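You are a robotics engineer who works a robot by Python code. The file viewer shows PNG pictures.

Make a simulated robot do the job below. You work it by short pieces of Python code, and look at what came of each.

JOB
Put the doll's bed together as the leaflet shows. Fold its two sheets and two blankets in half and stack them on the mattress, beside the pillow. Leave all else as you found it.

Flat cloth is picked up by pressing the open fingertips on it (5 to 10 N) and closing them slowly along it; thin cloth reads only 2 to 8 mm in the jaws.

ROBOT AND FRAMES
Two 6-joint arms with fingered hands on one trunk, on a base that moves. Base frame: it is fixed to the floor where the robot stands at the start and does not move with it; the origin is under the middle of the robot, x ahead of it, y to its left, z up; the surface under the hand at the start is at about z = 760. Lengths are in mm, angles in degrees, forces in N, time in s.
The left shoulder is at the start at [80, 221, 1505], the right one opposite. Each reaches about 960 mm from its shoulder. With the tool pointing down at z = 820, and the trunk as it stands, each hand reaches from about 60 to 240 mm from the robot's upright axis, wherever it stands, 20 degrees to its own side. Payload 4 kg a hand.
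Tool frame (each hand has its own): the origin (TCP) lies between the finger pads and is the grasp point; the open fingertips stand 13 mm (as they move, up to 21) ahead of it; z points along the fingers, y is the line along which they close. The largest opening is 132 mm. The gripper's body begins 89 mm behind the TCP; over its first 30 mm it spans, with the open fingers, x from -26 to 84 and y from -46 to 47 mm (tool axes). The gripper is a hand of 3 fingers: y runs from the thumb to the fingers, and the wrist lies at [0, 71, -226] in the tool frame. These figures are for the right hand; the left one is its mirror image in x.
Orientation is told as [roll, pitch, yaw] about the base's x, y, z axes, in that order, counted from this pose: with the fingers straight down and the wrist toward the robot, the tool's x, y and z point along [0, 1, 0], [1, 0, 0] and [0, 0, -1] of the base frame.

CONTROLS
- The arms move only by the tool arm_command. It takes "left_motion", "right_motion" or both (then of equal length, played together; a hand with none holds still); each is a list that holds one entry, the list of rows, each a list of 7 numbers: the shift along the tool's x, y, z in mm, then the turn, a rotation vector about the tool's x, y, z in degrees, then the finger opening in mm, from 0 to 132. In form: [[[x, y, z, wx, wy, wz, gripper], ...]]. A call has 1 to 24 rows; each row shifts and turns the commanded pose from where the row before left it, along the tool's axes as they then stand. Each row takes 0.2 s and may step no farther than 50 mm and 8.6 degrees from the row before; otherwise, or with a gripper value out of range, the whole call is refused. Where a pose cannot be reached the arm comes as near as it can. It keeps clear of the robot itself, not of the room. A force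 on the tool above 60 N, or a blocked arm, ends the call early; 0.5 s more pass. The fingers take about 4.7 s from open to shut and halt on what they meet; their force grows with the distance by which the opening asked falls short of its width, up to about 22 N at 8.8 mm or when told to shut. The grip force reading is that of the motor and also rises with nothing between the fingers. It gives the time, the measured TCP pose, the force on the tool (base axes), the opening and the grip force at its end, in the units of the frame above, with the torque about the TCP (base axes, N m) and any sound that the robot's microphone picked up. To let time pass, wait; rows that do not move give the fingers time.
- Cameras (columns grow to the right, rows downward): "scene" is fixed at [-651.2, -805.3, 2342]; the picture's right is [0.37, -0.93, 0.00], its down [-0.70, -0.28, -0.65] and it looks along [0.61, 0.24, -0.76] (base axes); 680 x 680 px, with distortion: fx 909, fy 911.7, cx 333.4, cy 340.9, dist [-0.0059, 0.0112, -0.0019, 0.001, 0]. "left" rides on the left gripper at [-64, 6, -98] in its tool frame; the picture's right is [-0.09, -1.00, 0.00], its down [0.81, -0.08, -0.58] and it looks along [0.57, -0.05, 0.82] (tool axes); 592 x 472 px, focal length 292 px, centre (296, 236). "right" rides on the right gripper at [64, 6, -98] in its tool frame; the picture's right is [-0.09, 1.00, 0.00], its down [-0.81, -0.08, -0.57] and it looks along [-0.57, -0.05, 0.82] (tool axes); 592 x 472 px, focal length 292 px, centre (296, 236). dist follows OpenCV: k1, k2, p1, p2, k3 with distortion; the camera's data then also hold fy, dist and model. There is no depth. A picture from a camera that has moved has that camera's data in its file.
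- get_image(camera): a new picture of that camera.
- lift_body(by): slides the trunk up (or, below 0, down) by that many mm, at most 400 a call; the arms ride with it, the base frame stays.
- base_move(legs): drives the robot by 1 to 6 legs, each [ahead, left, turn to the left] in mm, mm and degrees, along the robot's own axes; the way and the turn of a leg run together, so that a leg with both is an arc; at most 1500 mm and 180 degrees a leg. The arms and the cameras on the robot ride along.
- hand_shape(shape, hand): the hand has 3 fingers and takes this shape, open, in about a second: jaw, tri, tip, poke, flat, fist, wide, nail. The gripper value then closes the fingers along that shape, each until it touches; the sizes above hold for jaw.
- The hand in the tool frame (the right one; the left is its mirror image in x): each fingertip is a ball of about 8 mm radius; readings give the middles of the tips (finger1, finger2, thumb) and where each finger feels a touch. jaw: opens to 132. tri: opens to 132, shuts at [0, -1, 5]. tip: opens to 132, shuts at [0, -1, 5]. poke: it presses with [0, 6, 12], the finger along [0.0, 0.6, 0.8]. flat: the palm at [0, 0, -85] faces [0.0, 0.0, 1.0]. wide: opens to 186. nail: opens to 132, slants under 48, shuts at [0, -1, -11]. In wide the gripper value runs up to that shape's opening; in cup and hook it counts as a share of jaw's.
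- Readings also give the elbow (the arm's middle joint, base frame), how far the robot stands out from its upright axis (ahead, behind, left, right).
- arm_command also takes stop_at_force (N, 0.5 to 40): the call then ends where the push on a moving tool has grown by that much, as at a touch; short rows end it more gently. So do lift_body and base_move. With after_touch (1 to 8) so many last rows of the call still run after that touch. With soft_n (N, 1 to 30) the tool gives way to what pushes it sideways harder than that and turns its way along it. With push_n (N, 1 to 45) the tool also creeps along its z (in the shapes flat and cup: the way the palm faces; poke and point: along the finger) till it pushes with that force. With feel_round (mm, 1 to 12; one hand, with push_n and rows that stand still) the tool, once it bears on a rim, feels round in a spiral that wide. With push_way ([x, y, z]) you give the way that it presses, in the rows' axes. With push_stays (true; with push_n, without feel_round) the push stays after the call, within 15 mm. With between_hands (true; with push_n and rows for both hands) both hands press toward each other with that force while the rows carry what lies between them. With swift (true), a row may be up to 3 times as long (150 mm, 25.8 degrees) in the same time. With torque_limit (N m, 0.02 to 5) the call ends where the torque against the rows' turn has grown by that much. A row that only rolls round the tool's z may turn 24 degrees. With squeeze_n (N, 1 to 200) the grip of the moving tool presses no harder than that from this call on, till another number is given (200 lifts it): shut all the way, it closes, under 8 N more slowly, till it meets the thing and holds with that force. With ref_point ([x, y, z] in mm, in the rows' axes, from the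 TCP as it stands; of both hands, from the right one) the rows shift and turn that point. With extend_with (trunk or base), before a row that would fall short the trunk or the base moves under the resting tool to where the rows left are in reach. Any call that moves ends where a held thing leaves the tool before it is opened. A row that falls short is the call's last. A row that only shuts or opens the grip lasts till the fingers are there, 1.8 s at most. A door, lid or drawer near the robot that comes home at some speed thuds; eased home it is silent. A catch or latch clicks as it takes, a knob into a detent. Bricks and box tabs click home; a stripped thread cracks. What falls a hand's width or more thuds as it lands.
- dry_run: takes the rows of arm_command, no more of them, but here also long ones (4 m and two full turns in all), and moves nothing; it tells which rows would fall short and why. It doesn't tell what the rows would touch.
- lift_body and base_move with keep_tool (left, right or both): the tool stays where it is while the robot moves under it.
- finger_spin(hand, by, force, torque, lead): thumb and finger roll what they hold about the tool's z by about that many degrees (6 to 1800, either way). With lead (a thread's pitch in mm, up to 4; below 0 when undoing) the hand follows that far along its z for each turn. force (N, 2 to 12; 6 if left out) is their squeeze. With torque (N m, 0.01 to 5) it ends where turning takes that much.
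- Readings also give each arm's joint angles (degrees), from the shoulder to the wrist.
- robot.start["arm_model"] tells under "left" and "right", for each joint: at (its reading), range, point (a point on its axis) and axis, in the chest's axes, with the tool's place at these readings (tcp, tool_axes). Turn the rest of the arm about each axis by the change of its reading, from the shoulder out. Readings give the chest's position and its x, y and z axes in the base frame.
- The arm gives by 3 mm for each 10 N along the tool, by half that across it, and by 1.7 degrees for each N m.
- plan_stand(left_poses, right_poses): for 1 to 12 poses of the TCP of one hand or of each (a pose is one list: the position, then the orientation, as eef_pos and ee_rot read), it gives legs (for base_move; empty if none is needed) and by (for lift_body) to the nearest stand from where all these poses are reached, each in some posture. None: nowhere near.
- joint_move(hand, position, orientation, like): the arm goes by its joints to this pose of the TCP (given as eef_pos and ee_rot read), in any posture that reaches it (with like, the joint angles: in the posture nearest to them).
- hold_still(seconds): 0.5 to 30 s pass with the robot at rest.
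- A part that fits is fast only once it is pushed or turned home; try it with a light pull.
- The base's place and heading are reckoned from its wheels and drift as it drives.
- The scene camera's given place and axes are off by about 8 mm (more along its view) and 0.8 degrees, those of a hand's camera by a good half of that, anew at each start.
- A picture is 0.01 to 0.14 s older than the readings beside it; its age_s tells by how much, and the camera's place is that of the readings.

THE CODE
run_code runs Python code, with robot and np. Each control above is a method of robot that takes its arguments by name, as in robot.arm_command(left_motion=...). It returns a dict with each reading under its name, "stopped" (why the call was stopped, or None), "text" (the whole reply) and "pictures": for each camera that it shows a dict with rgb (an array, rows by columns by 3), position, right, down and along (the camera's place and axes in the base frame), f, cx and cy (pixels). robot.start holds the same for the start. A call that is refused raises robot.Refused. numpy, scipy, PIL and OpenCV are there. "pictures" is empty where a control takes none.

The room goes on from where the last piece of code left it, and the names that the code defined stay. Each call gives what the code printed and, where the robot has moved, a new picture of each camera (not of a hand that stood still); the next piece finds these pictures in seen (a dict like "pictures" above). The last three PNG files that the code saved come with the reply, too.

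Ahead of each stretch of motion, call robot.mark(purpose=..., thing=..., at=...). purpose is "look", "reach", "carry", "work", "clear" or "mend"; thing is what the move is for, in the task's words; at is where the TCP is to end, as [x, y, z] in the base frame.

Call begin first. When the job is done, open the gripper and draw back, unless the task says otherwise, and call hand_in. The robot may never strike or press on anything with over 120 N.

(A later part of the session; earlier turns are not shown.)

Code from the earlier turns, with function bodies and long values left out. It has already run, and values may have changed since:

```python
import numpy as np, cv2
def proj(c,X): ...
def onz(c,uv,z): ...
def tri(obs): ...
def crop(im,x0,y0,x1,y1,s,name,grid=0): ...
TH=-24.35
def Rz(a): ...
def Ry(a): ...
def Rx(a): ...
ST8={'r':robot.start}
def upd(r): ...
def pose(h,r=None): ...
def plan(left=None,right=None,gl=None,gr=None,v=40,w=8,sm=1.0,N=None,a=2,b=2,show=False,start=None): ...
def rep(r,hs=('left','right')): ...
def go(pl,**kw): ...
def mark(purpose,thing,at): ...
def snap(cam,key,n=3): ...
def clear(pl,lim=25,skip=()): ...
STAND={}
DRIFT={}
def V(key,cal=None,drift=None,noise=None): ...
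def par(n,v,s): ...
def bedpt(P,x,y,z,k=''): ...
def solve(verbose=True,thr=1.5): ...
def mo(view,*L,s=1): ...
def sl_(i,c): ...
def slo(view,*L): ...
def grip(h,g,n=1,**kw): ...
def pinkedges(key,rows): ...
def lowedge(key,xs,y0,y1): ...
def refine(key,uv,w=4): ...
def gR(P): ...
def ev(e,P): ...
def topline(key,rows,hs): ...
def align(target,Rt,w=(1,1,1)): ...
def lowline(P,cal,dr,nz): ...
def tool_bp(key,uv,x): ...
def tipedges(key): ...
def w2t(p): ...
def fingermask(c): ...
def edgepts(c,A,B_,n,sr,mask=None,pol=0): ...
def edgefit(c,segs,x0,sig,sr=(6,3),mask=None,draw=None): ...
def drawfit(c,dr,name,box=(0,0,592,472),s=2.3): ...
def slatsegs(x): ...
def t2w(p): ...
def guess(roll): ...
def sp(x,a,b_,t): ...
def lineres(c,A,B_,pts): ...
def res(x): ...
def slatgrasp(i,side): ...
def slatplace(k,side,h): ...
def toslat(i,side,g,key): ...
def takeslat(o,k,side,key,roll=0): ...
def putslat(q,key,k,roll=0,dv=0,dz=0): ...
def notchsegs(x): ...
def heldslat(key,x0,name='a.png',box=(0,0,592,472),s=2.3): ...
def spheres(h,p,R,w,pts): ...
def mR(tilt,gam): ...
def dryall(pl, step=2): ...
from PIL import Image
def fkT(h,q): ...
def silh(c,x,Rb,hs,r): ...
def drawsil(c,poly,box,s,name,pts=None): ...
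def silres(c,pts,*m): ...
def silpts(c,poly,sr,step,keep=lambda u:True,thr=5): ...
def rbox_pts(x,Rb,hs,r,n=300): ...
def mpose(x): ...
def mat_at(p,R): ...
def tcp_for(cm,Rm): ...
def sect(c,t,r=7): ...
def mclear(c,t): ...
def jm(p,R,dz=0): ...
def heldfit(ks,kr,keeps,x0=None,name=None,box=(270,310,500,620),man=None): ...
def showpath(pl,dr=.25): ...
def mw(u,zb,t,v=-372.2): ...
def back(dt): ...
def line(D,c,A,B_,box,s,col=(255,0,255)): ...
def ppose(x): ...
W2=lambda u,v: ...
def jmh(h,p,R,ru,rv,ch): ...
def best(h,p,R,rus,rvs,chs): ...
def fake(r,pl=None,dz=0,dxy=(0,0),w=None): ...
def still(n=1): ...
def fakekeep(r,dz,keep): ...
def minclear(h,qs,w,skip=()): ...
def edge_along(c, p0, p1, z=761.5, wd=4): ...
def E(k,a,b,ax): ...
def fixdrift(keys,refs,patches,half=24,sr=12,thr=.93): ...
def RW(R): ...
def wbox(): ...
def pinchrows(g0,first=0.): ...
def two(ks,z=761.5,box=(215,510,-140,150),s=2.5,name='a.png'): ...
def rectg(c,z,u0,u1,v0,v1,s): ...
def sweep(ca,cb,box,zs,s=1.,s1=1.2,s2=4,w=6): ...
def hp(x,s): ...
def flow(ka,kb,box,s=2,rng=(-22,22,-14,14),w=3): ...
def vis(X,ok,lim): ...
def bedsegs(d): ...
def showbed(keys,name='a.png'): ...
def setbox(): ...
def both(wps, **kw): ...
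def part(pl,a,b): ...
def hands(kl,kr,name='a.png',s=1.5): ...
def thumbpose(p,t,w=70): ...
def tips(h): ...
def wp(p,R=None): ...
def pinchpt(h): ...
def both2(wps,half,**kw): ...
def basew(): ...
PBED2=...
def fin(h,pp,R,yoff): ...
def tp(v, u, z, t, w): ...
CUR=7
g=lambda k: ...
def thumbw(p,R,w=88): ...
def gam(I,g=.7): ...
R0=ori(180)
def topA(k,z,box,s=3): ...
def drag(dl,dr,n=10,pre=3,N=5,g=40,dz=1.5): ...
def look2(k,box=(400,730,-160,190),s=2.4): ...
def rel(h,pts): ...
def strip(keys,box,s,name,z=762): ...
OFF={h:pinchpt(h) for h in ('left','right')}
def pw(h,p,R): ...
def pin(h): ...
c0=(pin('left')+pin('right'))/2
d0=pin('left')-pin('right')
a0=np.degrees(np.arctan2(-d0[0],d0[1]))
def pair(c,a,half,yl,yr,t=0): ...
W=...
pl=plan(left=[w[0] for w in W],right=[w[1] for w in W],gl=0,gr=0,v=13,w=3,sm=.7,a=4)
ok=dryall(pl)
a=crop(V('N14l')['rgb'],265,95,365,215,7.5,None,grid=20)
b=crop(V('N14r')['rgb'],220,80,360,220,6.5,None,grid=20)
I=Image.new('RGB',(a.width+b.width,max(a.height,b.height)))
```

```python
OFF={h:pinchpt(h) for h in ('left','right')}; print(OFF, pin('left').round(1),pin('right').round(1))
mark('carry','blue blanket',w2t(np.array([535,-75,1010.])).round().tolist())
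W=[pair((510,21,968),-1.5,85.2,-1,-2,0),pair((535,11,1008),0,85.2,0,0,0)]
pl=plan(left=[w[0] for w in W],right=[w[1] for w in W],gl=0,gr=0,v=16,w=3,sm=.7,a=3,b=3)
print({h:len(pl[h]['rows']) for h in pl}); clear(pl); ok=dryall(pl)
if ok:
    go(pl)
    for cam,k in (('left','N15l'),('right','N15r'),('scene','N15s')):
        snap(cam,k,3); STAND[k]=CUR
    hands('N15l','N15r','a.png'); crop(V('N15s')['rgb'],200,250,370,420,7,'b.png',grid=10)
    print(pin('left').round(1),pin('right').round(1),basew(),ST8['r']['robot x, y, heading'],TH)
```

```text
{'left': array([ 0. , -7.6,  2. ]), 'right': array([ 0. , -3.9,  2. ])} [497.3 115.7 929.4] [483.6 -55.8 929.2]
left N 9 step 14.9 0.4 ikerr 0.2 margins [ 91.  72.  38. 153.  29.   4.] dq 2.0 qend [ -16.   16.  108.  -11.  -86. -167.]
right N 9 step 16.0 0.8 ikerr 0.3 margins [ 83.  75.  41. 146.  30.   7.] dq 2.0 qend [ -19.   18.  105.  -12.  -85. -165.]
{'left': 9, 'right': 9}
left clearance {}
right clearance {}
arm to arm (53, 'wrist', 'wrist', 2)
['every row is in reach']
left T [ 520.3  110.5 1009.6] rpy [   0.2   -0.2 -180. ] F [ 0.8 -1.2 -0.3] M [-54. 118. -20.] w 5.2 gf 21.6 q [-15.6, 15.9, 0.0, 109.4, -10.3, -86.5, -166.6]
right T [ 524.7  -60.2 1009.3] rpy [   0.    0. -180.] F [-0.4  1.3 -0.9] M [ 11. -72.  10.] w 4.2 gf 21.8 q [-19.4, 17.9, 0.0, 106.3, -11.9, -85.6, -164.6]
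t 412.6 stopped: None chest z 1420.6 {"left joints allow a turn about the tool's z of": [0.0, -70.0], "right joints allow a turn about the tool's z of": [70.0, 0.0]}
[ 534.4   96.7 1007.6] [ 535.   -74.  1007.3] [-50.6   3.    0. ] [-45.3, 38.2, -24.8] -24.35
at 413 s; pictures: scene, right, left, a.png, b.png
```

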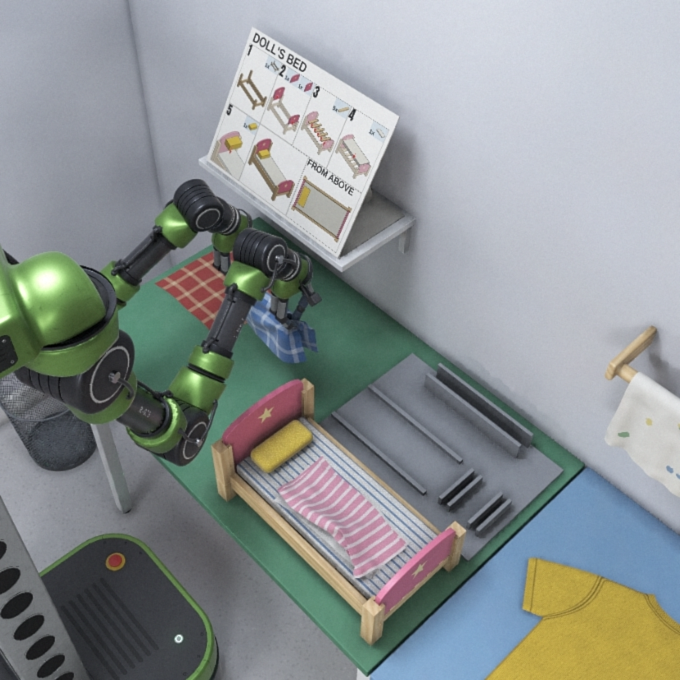

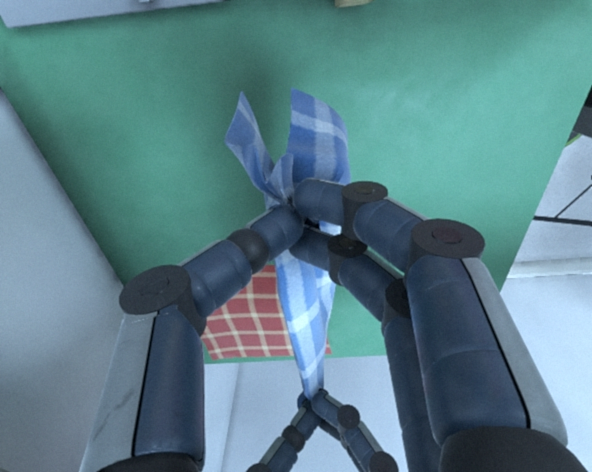

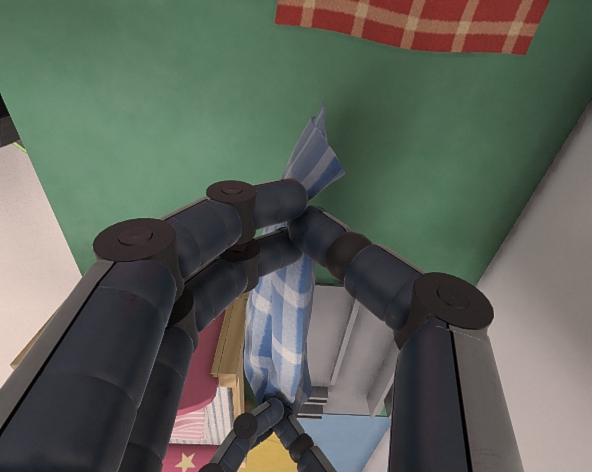

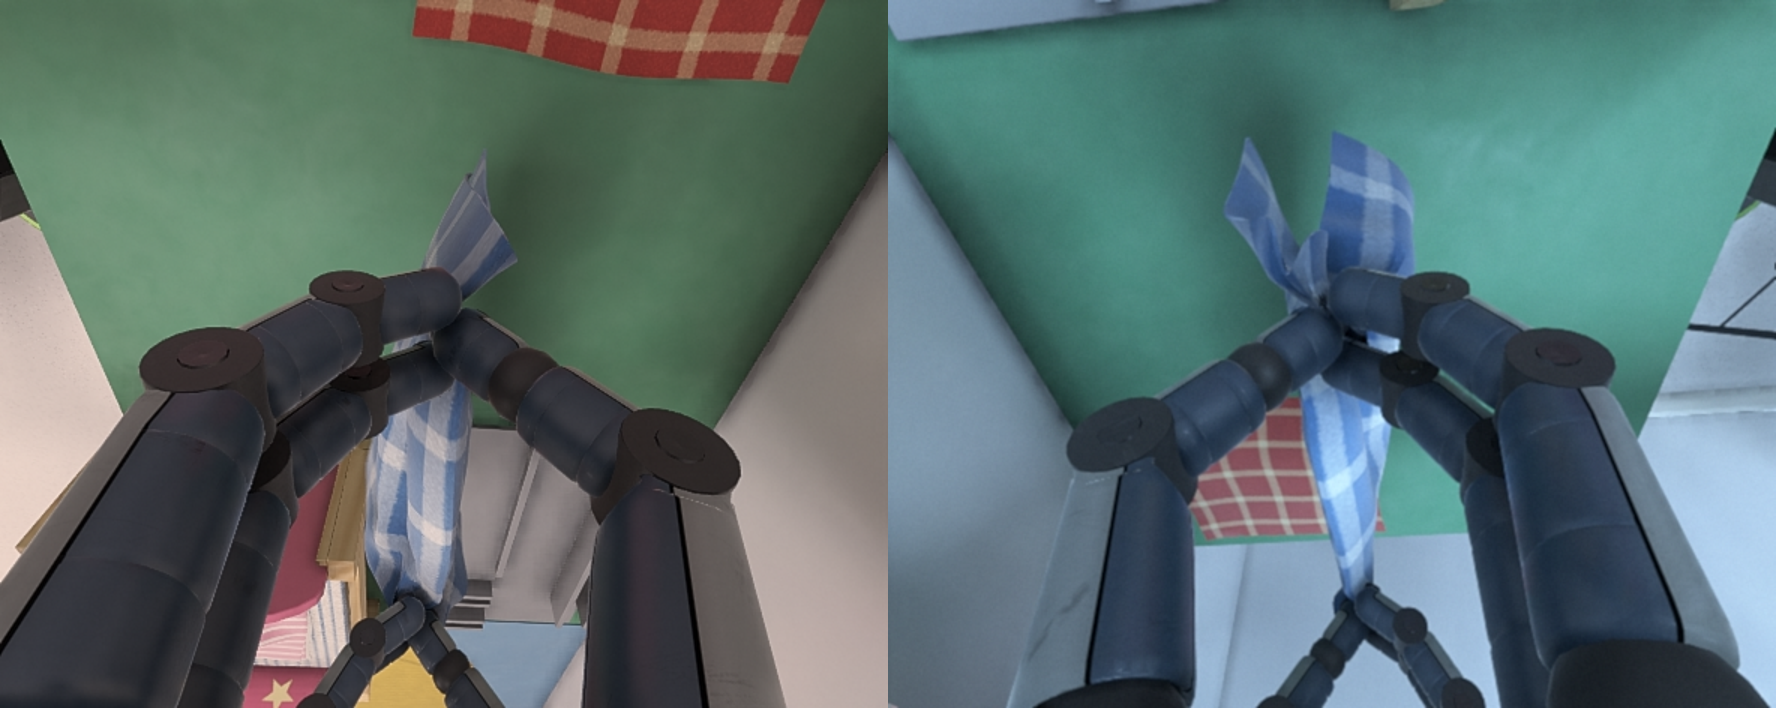

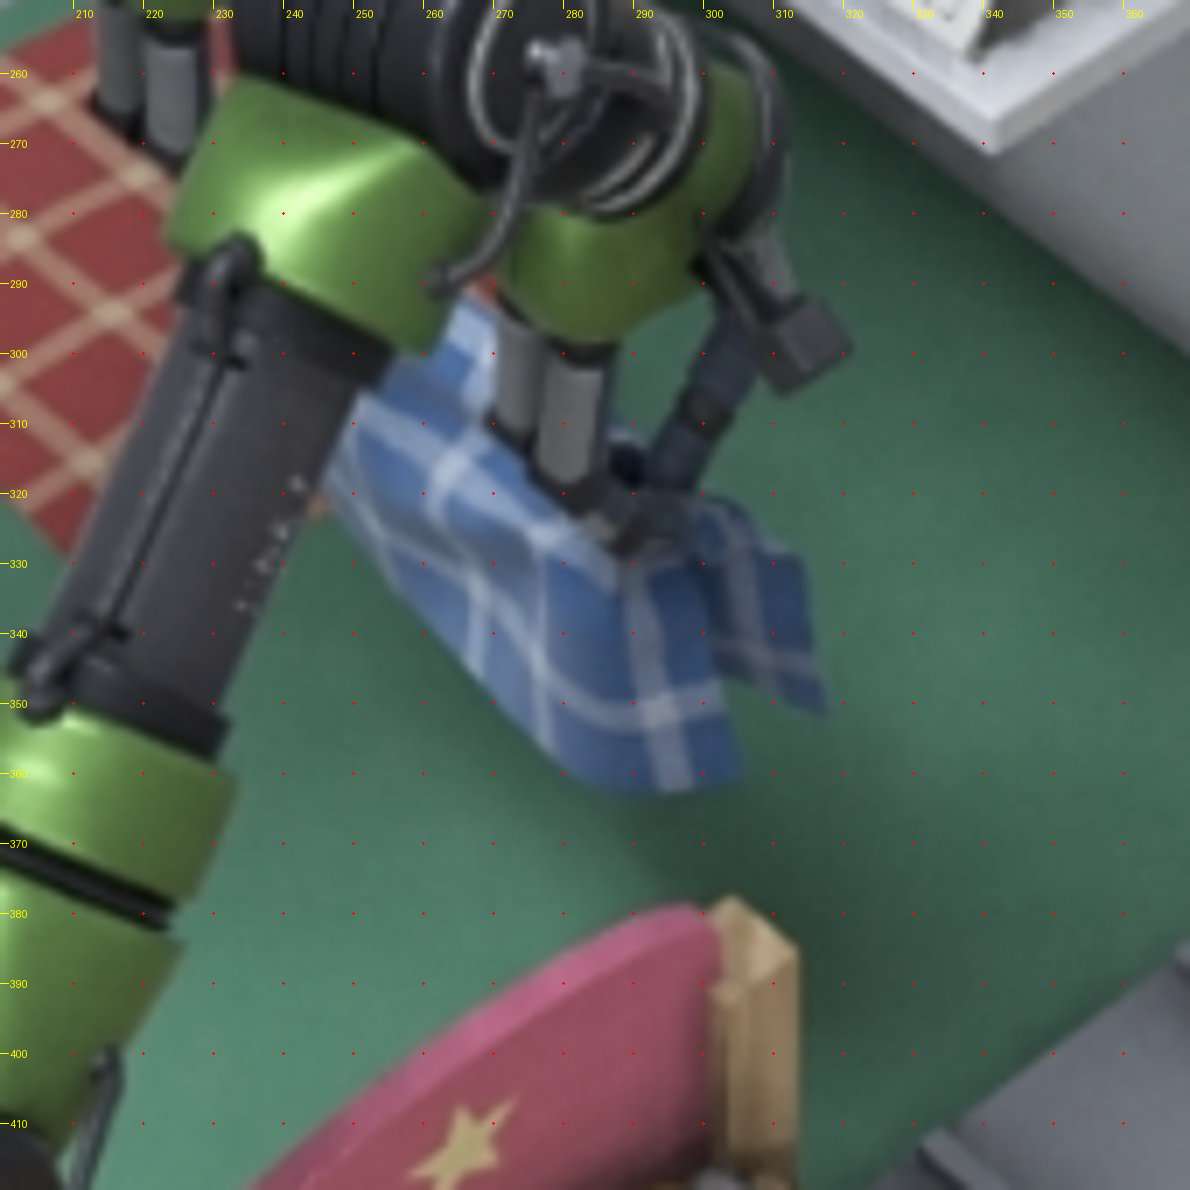

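```python
S=V('N15s'); Rr=V('N15r'); Ll=V('N15l')
for n,ps,pr in (('near-right',(305.5,360),(294,88.5)),('far-right',(317.5,351.5),(240,92))):
    print(n,tri([(S,ps),(Rr,pr)]))
print(proj(S,pin('right')),proj(S,pin('left')))
# bulge of the near half: rays on planes
for z in (880,900,920,940):
    print(z,np.round(onz(Rr,(349,135),z),0),np.round(onz(S,(281,361),z),0),np.round(onz(S,(268,345),z),0),np.round(onz(Ll,(244,350),z),0))
print(DRIFT)
```

```text
near-right (array([ 531.6, -110.4,  911.9]), [[-0.4, -0.1], [-1.0, -1.1]])
far-right (array([ 564.7, -111.4,  913.1]), [[-0.2, 0.0], [-0.7, -0.5]])
[[293.7 318. ]] [[239.1 273.2]]
880 [[492. -68. 880.]] [[510. -59. 880.]] [[519.  -7. 880.]] [[ 492. -183.  880.]]
900 [[495. -75. 900.]] [[500. -71. 900.]] [[508. -20. 900.]] [[ 495. -152.  900.]]
920 [[498. -81. 920.]] [[489. -84. 920.]] [[497. -34. 920.]] [[ 498. -122.  920.]]
940 [[501. -87. 940.]] [[479. -97. 940.]] [[487. -47. 940.]] [[501. -92. 940.]]
{0: array([-1.2, -2.9,  0.1]), 1: array([0., 0., 0.]), 2: array([0.5, 0.4, 0. ]), 3: array([ 1.2, -4.9, -0.3]), 4: array([ 0.6, -2. , -0.2]), 5: array([  2.6, -15.3,  -0.2]), 6: array([ 6.1, -9. , -0. ]), 7: array([  6.1, -13.6,  -0.1])}
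at 413 s; pictures: none, as the robot has not moved
```

```python
mark('carry','blue blanket',w2t(np.array([542,-490,1010.])).round().tolist())
r=upd(robot.base_move(legs=[[11,-416,0]])); rep(r)
CUR=8; DRIFT[8]=np.array([6.1,-4.5,0.])
for cam,k in (('left','N16l'),('right','N16r'),('scene','N16s')):
    snap(cam,k,3); STAND[k]=CUR
fixdrift(['N16l','N16r'],['q19l','q19r','q0l','q0r','z10l','z10r'],PBED2,sr=14); setbox()
showbed(['N16l','N16r'],'a.png'); crop(V('N16s')['rgb'],260,340,490,600,4.6,'b.png',grid=10)
print(pin('left').round(1),pin('right').round(1),basew(),ST8['r']['robot x, y, heading'])
```

```text
left T [ 526.4 -321.7 1010. ] rpy [  0.2  -0.2 179.9] F [ 1.2 -1.7 -0.5] M [ 29. 178.   0.] w 5.2 gf 21.9 q [-15.6, 15.9, 0.0, 109.4, -10.2, -86.5, -166.6]
right T [ 530.1 -492.4 1009.7] rpy [ -0.1   0.  179.9] F [-0.1  1.8 -0.2] M [-50. -12.  20.] w 4.2 gf 22.2 q [-19.4, 17.9, 0.0, 106.3, -12.0, -85.7, -164.6]
t 416.4 stopped: None chest z 1420.6 {}
n 2 drift [5.76, -8.31, -0.01] resid [0.7, 0.7]
[ 539.7 -330.1 1008. ] [ 539.7 -500.7 1007.7] [ -44.3 -423.3    0. ] [-216.7, -357.5, -25.1]
at 416 s; pictures: scene, right, left, a.png, b.png
```

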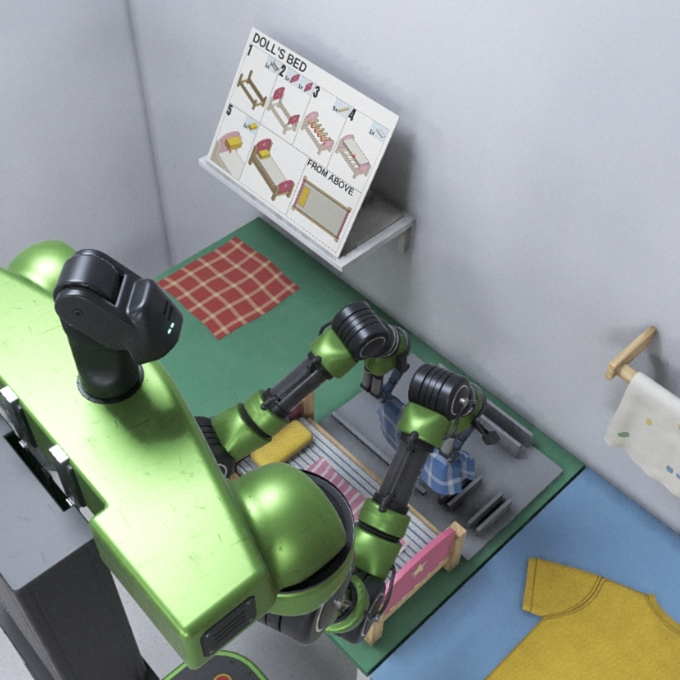

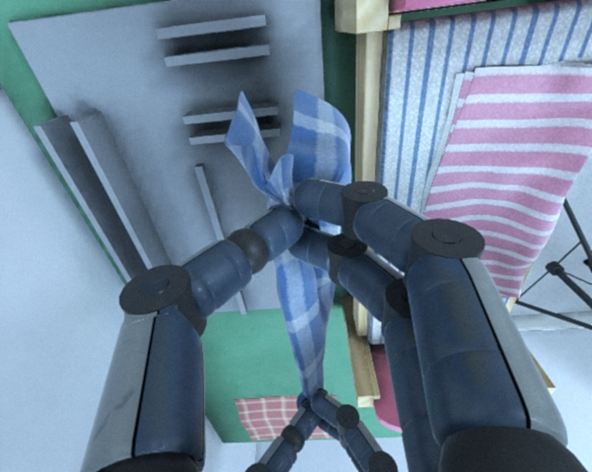

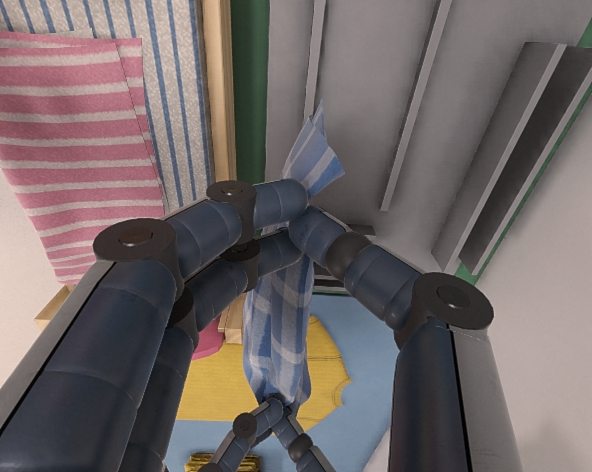

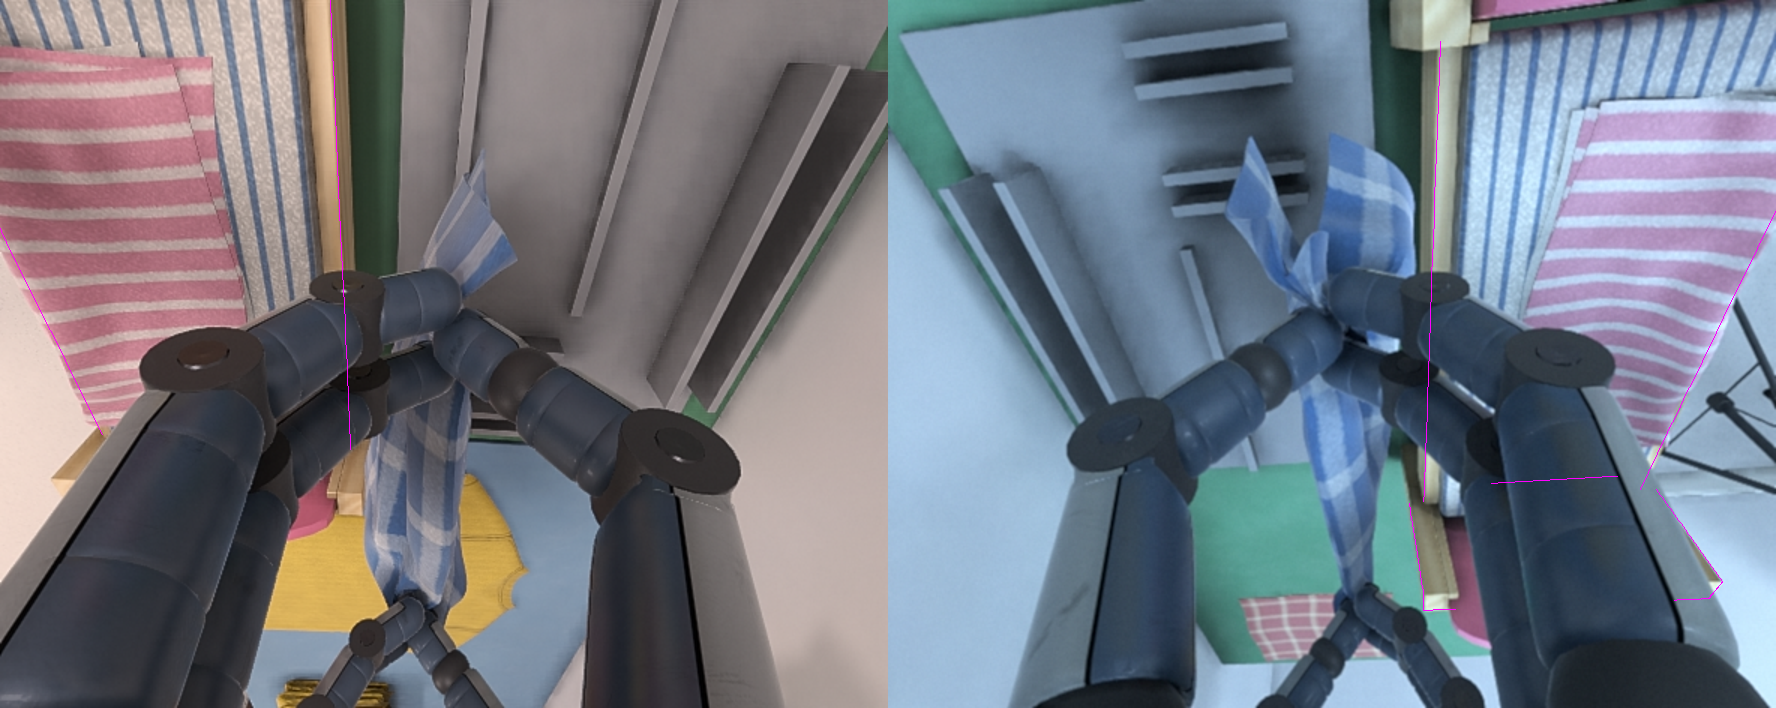

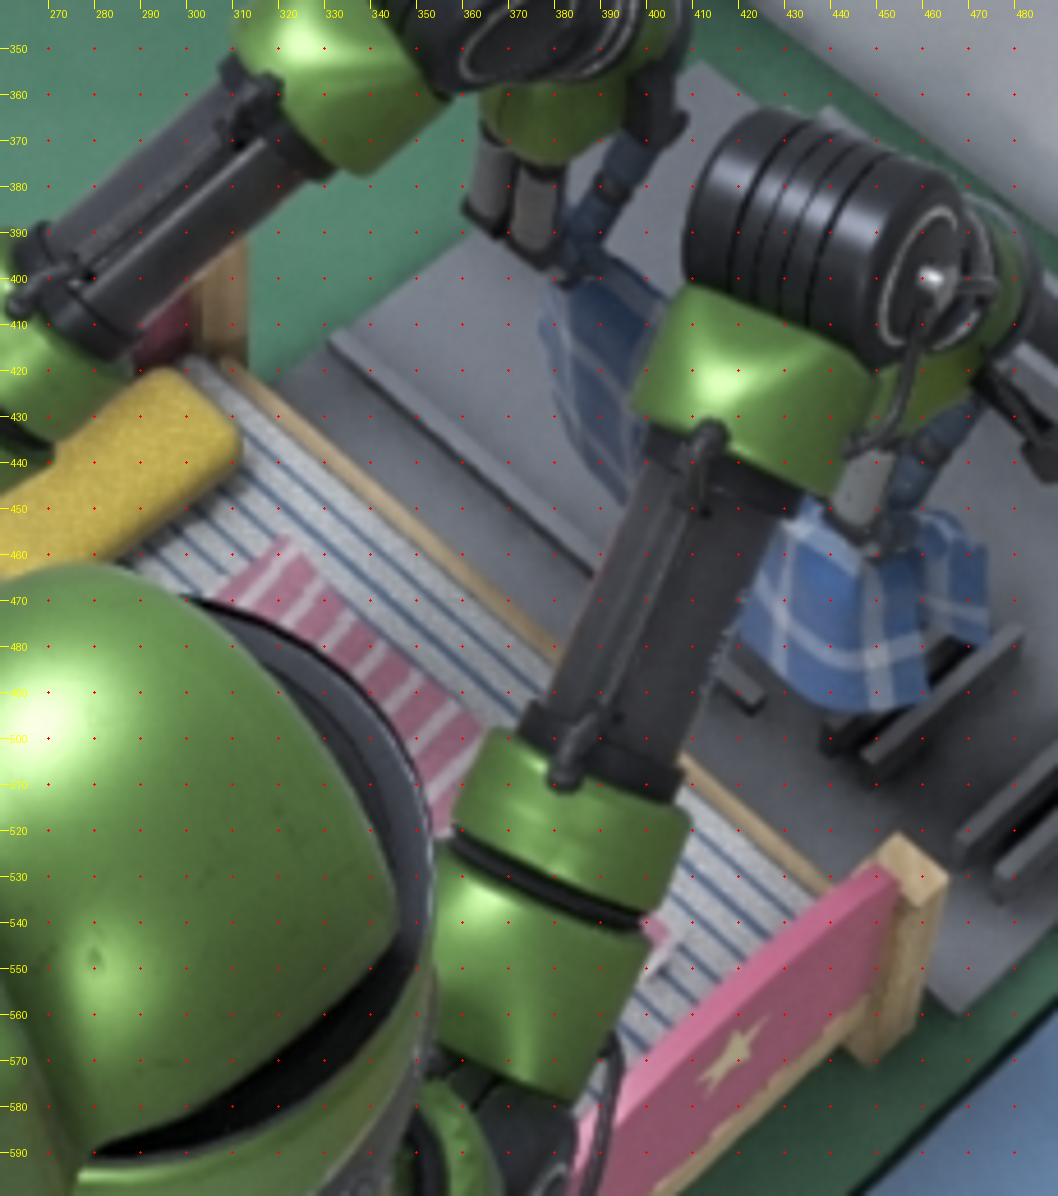

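```python
two(['N16l','N16r'],z=864,box=(260,520,-600,-220),s=2.3,name='a.png')
S=V('N16s'); Ll=V('N16l')
for z in (885,895,905,915): print(z,np.round(onz(Ll,(323.5,99),z),0),np.round(onz(Ll,(312,116),z),0), proj(S,onz(Ll,(323.5,99),z)[0]),proj(S,onz(Ll,(312,116),z)[0]))
a=crop(S['rgb'],355,380,425,470,10,None,grid=10); b=crop(Ll['rgb'],265,90,365,215,7.2,None,grid=20)
I=Image.new('RGB',(a.width+b.width,max(a.height,b.height))); I.paste(a,(0,0)); I.paste(b,(a.width,0)); gam(I,.7).save('b.png')
```

```text
885 [[ 555. -303.  885.]] [[ 548. -315.  885.]] [[378.8 417.6]] [[380.7 423. ]]
895 [[ 554. -301.  895.]] [[ 547. -313.  895.]] [[378.1 414.4]] [[379.9 419.6]]
905 [[ 553. -300.  905.]] [[ 547. -310.  905.]] [[377.4 411.2]] [[379.1 416.1]]
915 [[ 552. -298.  915.]] [[ 546. -308.  915.]] [[376.6 407.9]] [[378.3 412.6]]
at 416 s; pictures: a.png, b.png
```

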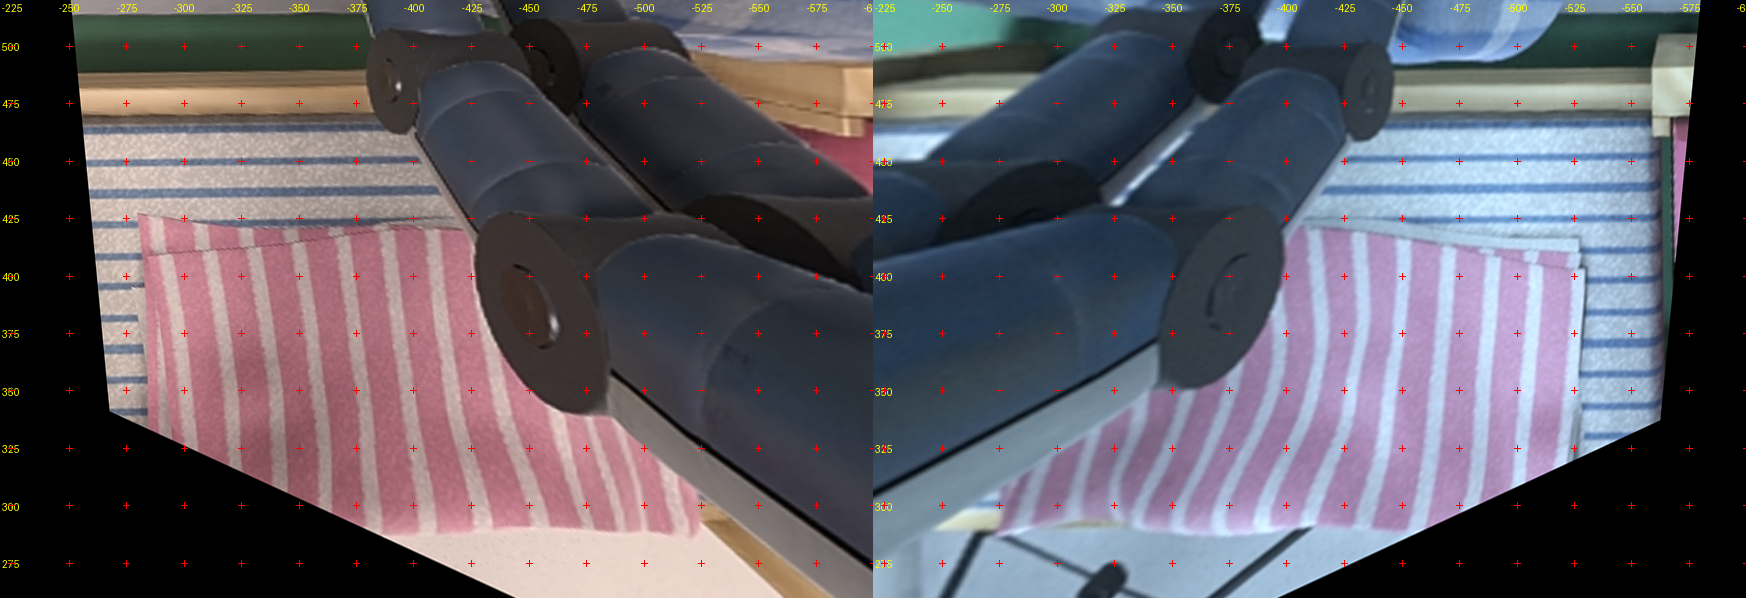

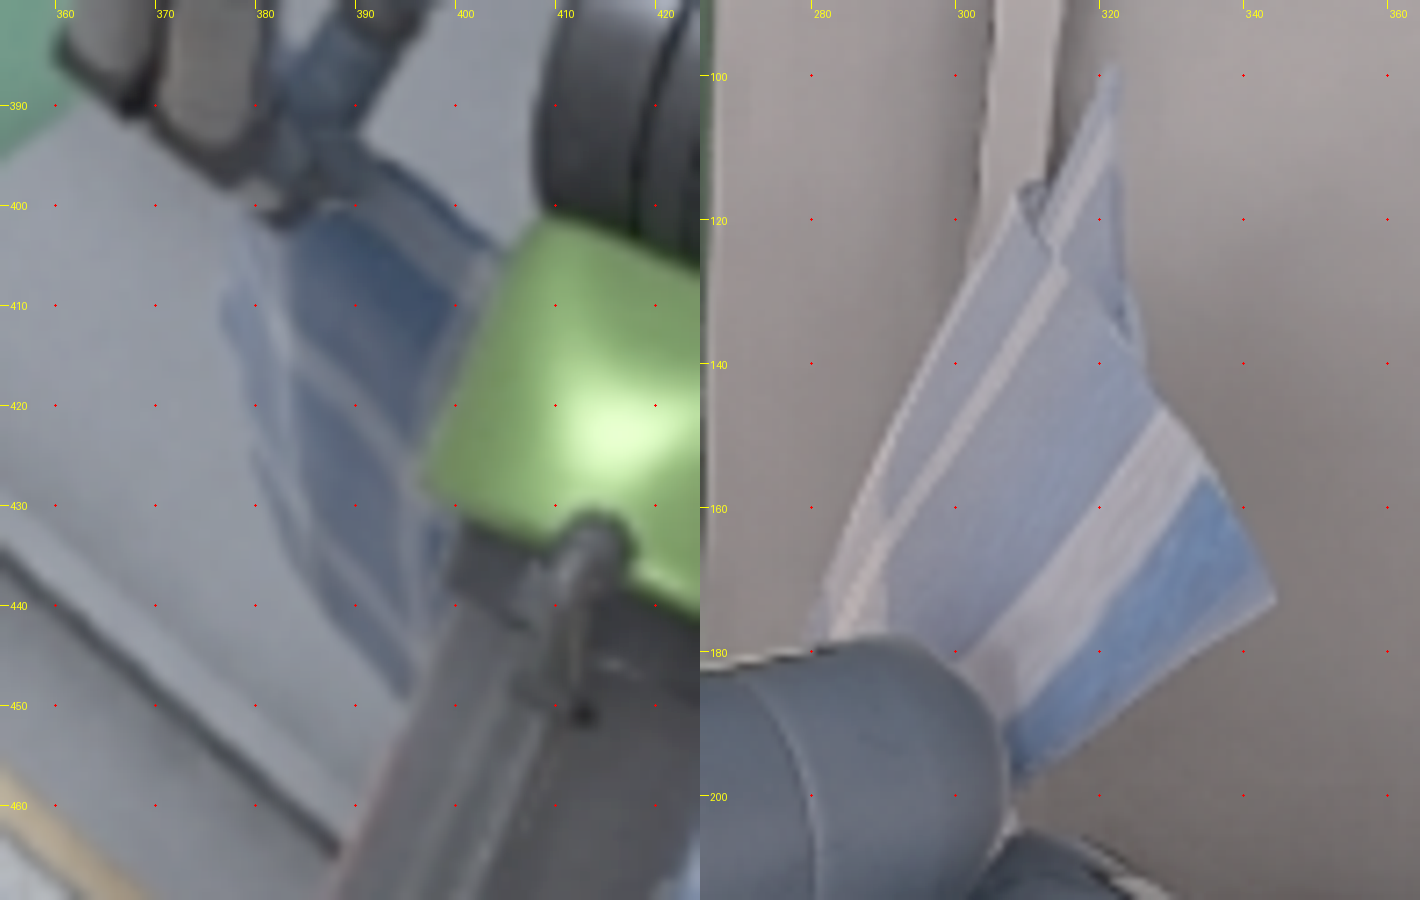

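```python
OFF={h:pinchpt(h) for h in ('left','right')}
W=[pair((485,-408,1006),1.5,85,0,0,1),pair((432,-403,999),5,85,2,2,2),pair((422,-403,984),6,85,2,2,3),pair((420,-403,963),6,85,2,2,5)]
mark('carry','blue blanket',W[-1][1][0].round().tolist())
pl=plan(left=[w[0] for w in W],right=[w[1] for w in W],gl=0,gr=0,v=11,w=3,sm=.7,a=2,b=4)
print({h:len(pl[h]['rows']) for h in pl}); clear(pl); ok=dryall(pl)
def look3(k,z=864,box=(270,520,-590,-220),s=2.35,sc=(260,380,490,620)):
    for cam in ('left','right','scene'):
        snap(cam,k+cam[0],3); STAND[k+cam[0]]=CUR
    hands(k+'l',k+'r','a.png'); two([k+'l',k+'r'],z=z,box=box,s=s,name='b.png'); crop(V(k+'s')['rgb'],*sc,4.6,'c.png')
if ok:
    go(pl); look3('N17'); print(pin('left').round(1),pin('right').round(1))
```

```text
left N 18 step 10.4 0.8 ikerr 0.2 margins [ 85.  58.  18. 146.  27.   5.] dq 2.0 qend [ -22.   -8.  128.  -18.  -79. -158.]
right N 18 step 9.3 0.7 ikerr 0.2 margins [ 79.  64.  24. 146.  27.   7.] dq 2.0 qend [ -28.   -2.  122.  -18.  -78. -158.]
{'left': 18, 'right': 18}
left clearance {}
right clearance {}
arm to arm (54, 'wrist', 'wrist', 7)
['every row is in reach']
left T [ 397.3 -309.7  964.1] rpy [   0.     5.  -178.1] F [ 1.  -1.6 -0.4] M [ 77. 145.  20.] w 5.2 gf 22.2 q [-22.3, -8.1, 0.0, 128.3, -17.8, -78.5, -158.1]
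right T [ 419.6 -478.4  965.2] rpy [   0.1    5.  -177.8] F [-0.2  1.6 -0.4] M [-55. -25.  20.] w 3.1 gf 21.8 q [-27.9, -1.8, 0.0, 122.0, -17.8, -78.5, -158.3]
t 420.6 stopped: None chest z 1420.6 {"left joints allow a turn about the tool's z of": [10.0, -60.0], "right joints allow a turn about the tool's z of": [70.0, -10.0]}
[ 410.8 -317.8  962.8] [ 429.1 -486.5  963.5]
at 421 s; pictures: scene, right, left, a.png, b.png, c.png
```

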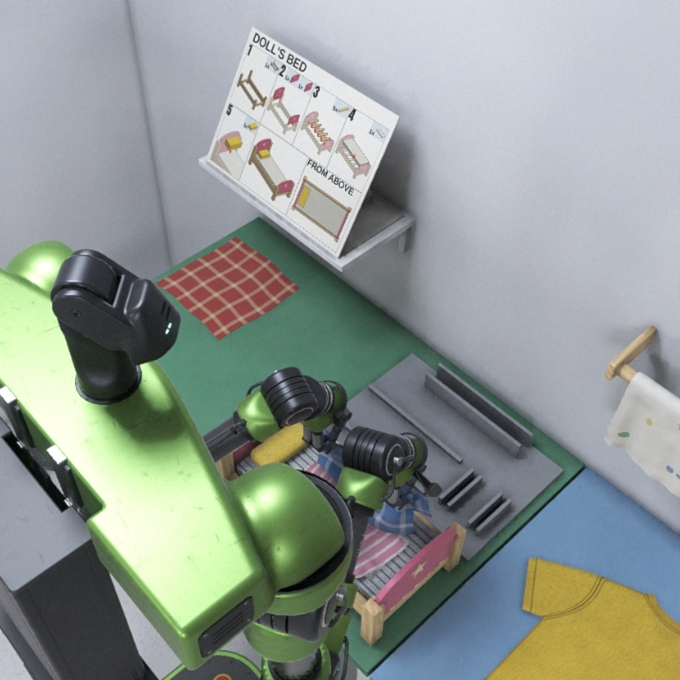

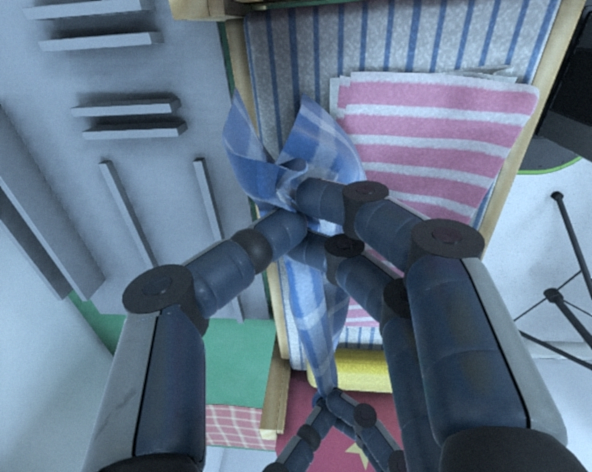

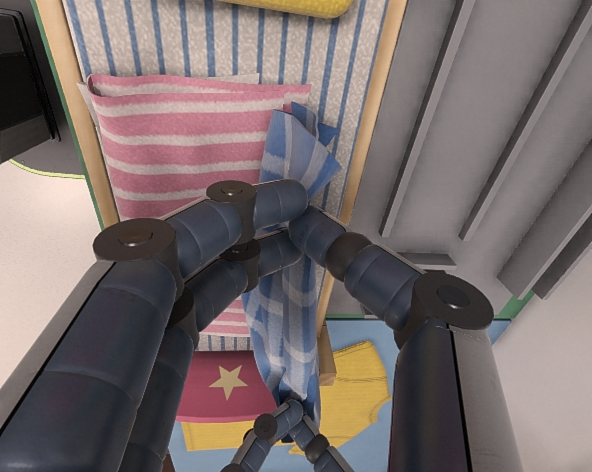

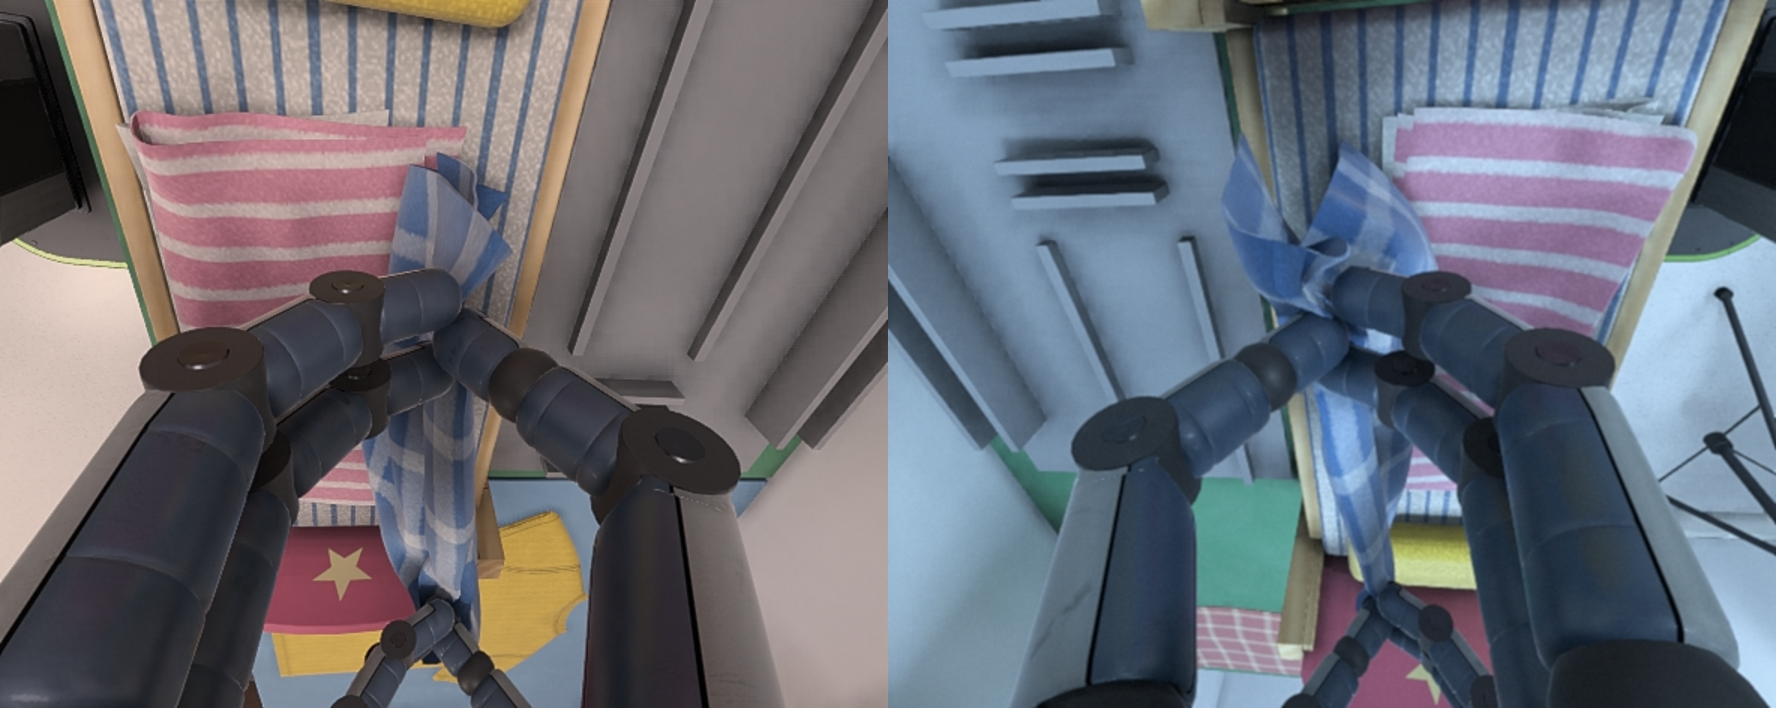

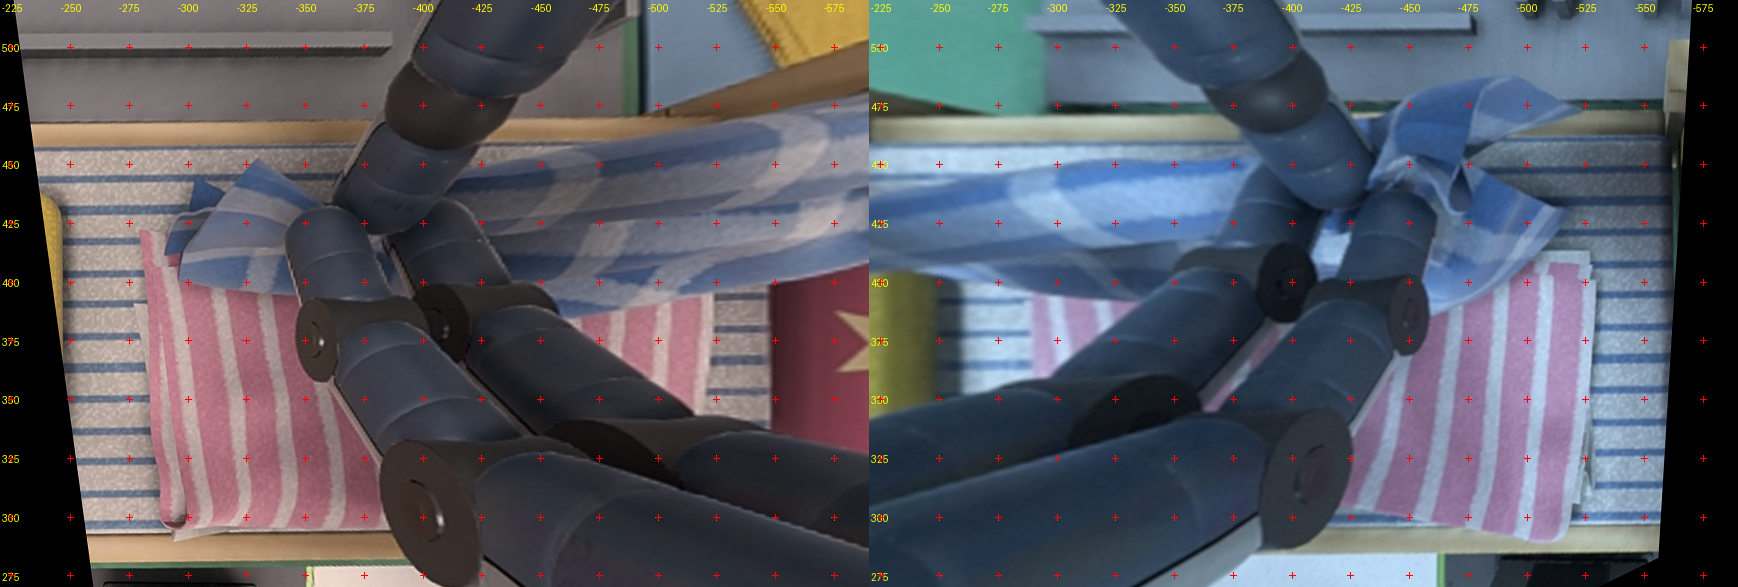

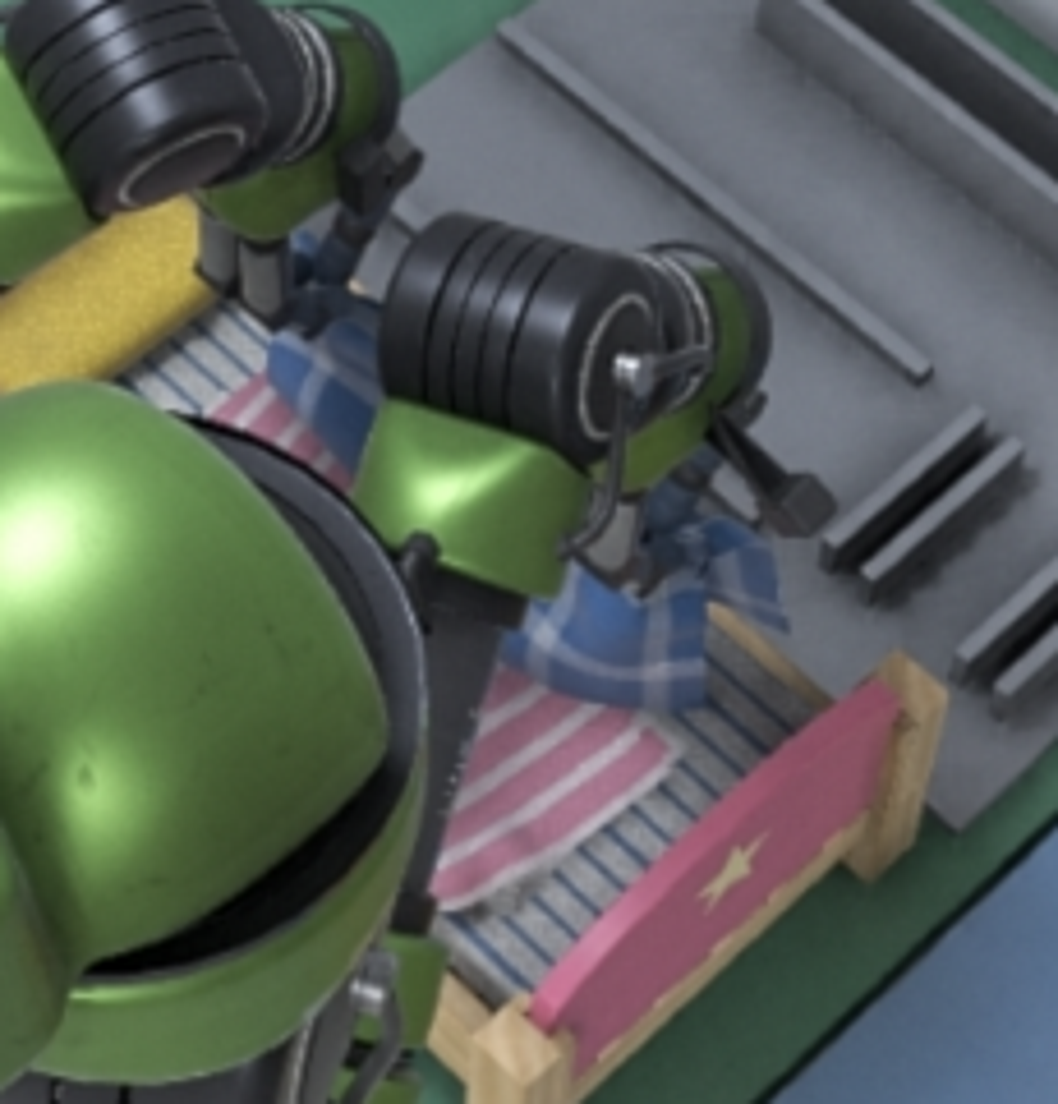

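```python
a=crop(V('N17l')['rgb'],240,85,360,215,7,None,grid=20); b=crop(V('N17r')['rgb'],210,80,380,230,5.5,None,grid=20)
I=Image.new('RGB',(a.width+b.width,max(a.height,b.height))); I.paste(a,(0,0)); I.paste(b,(a.width,0)); gam(I,.7).save('a.png')
a=crop(V('N17l')['rgb'],220,240,340,450,5.5,None,grid=20); b=crop(V('N17r')['rgb'],260,240,380,450,5.5,None,grid=20)
I=Image.new('RGB',(a.width+b.width,max(a.height,b.height))); I.paste(a,(0,0)); I.paste(b,(a.width,0)); gam(I,.7).save('b.png')
S=V('N17s'); Rr=V('N17r')
for n,ps,pr in (('near-right',(260+705/4.6,380+705/4.6),(303,96)),('far-right',(260+788/4.6,380+632/4.6),(236.5,89))):
    print(n,tri([(S,ps),(Rr,pr)]))
print(ST8['r']['right_fingertips'],ST8['r']['left_fingertips'])
```

```text
near-right (array([ 430.7, -516.9,  857.8]), [[-0.5, -0.2], [-0.6, -1.5]])
far-right (array([ 466.8, -526. ,  883.3]), [[-0.2, -0.0], [-0.4, -0.4]])
[[11.4, 6.0, 2.9], [-12.3, -2.8, 3.0], [-0.2, -7.2, 0.9]] [[-11.5, -2.1, 1.6], [11.9, -3.3, 2.5], [-0.4, -12.4, 1.1]]
at 421 s; pictures: a.png, b.png
```

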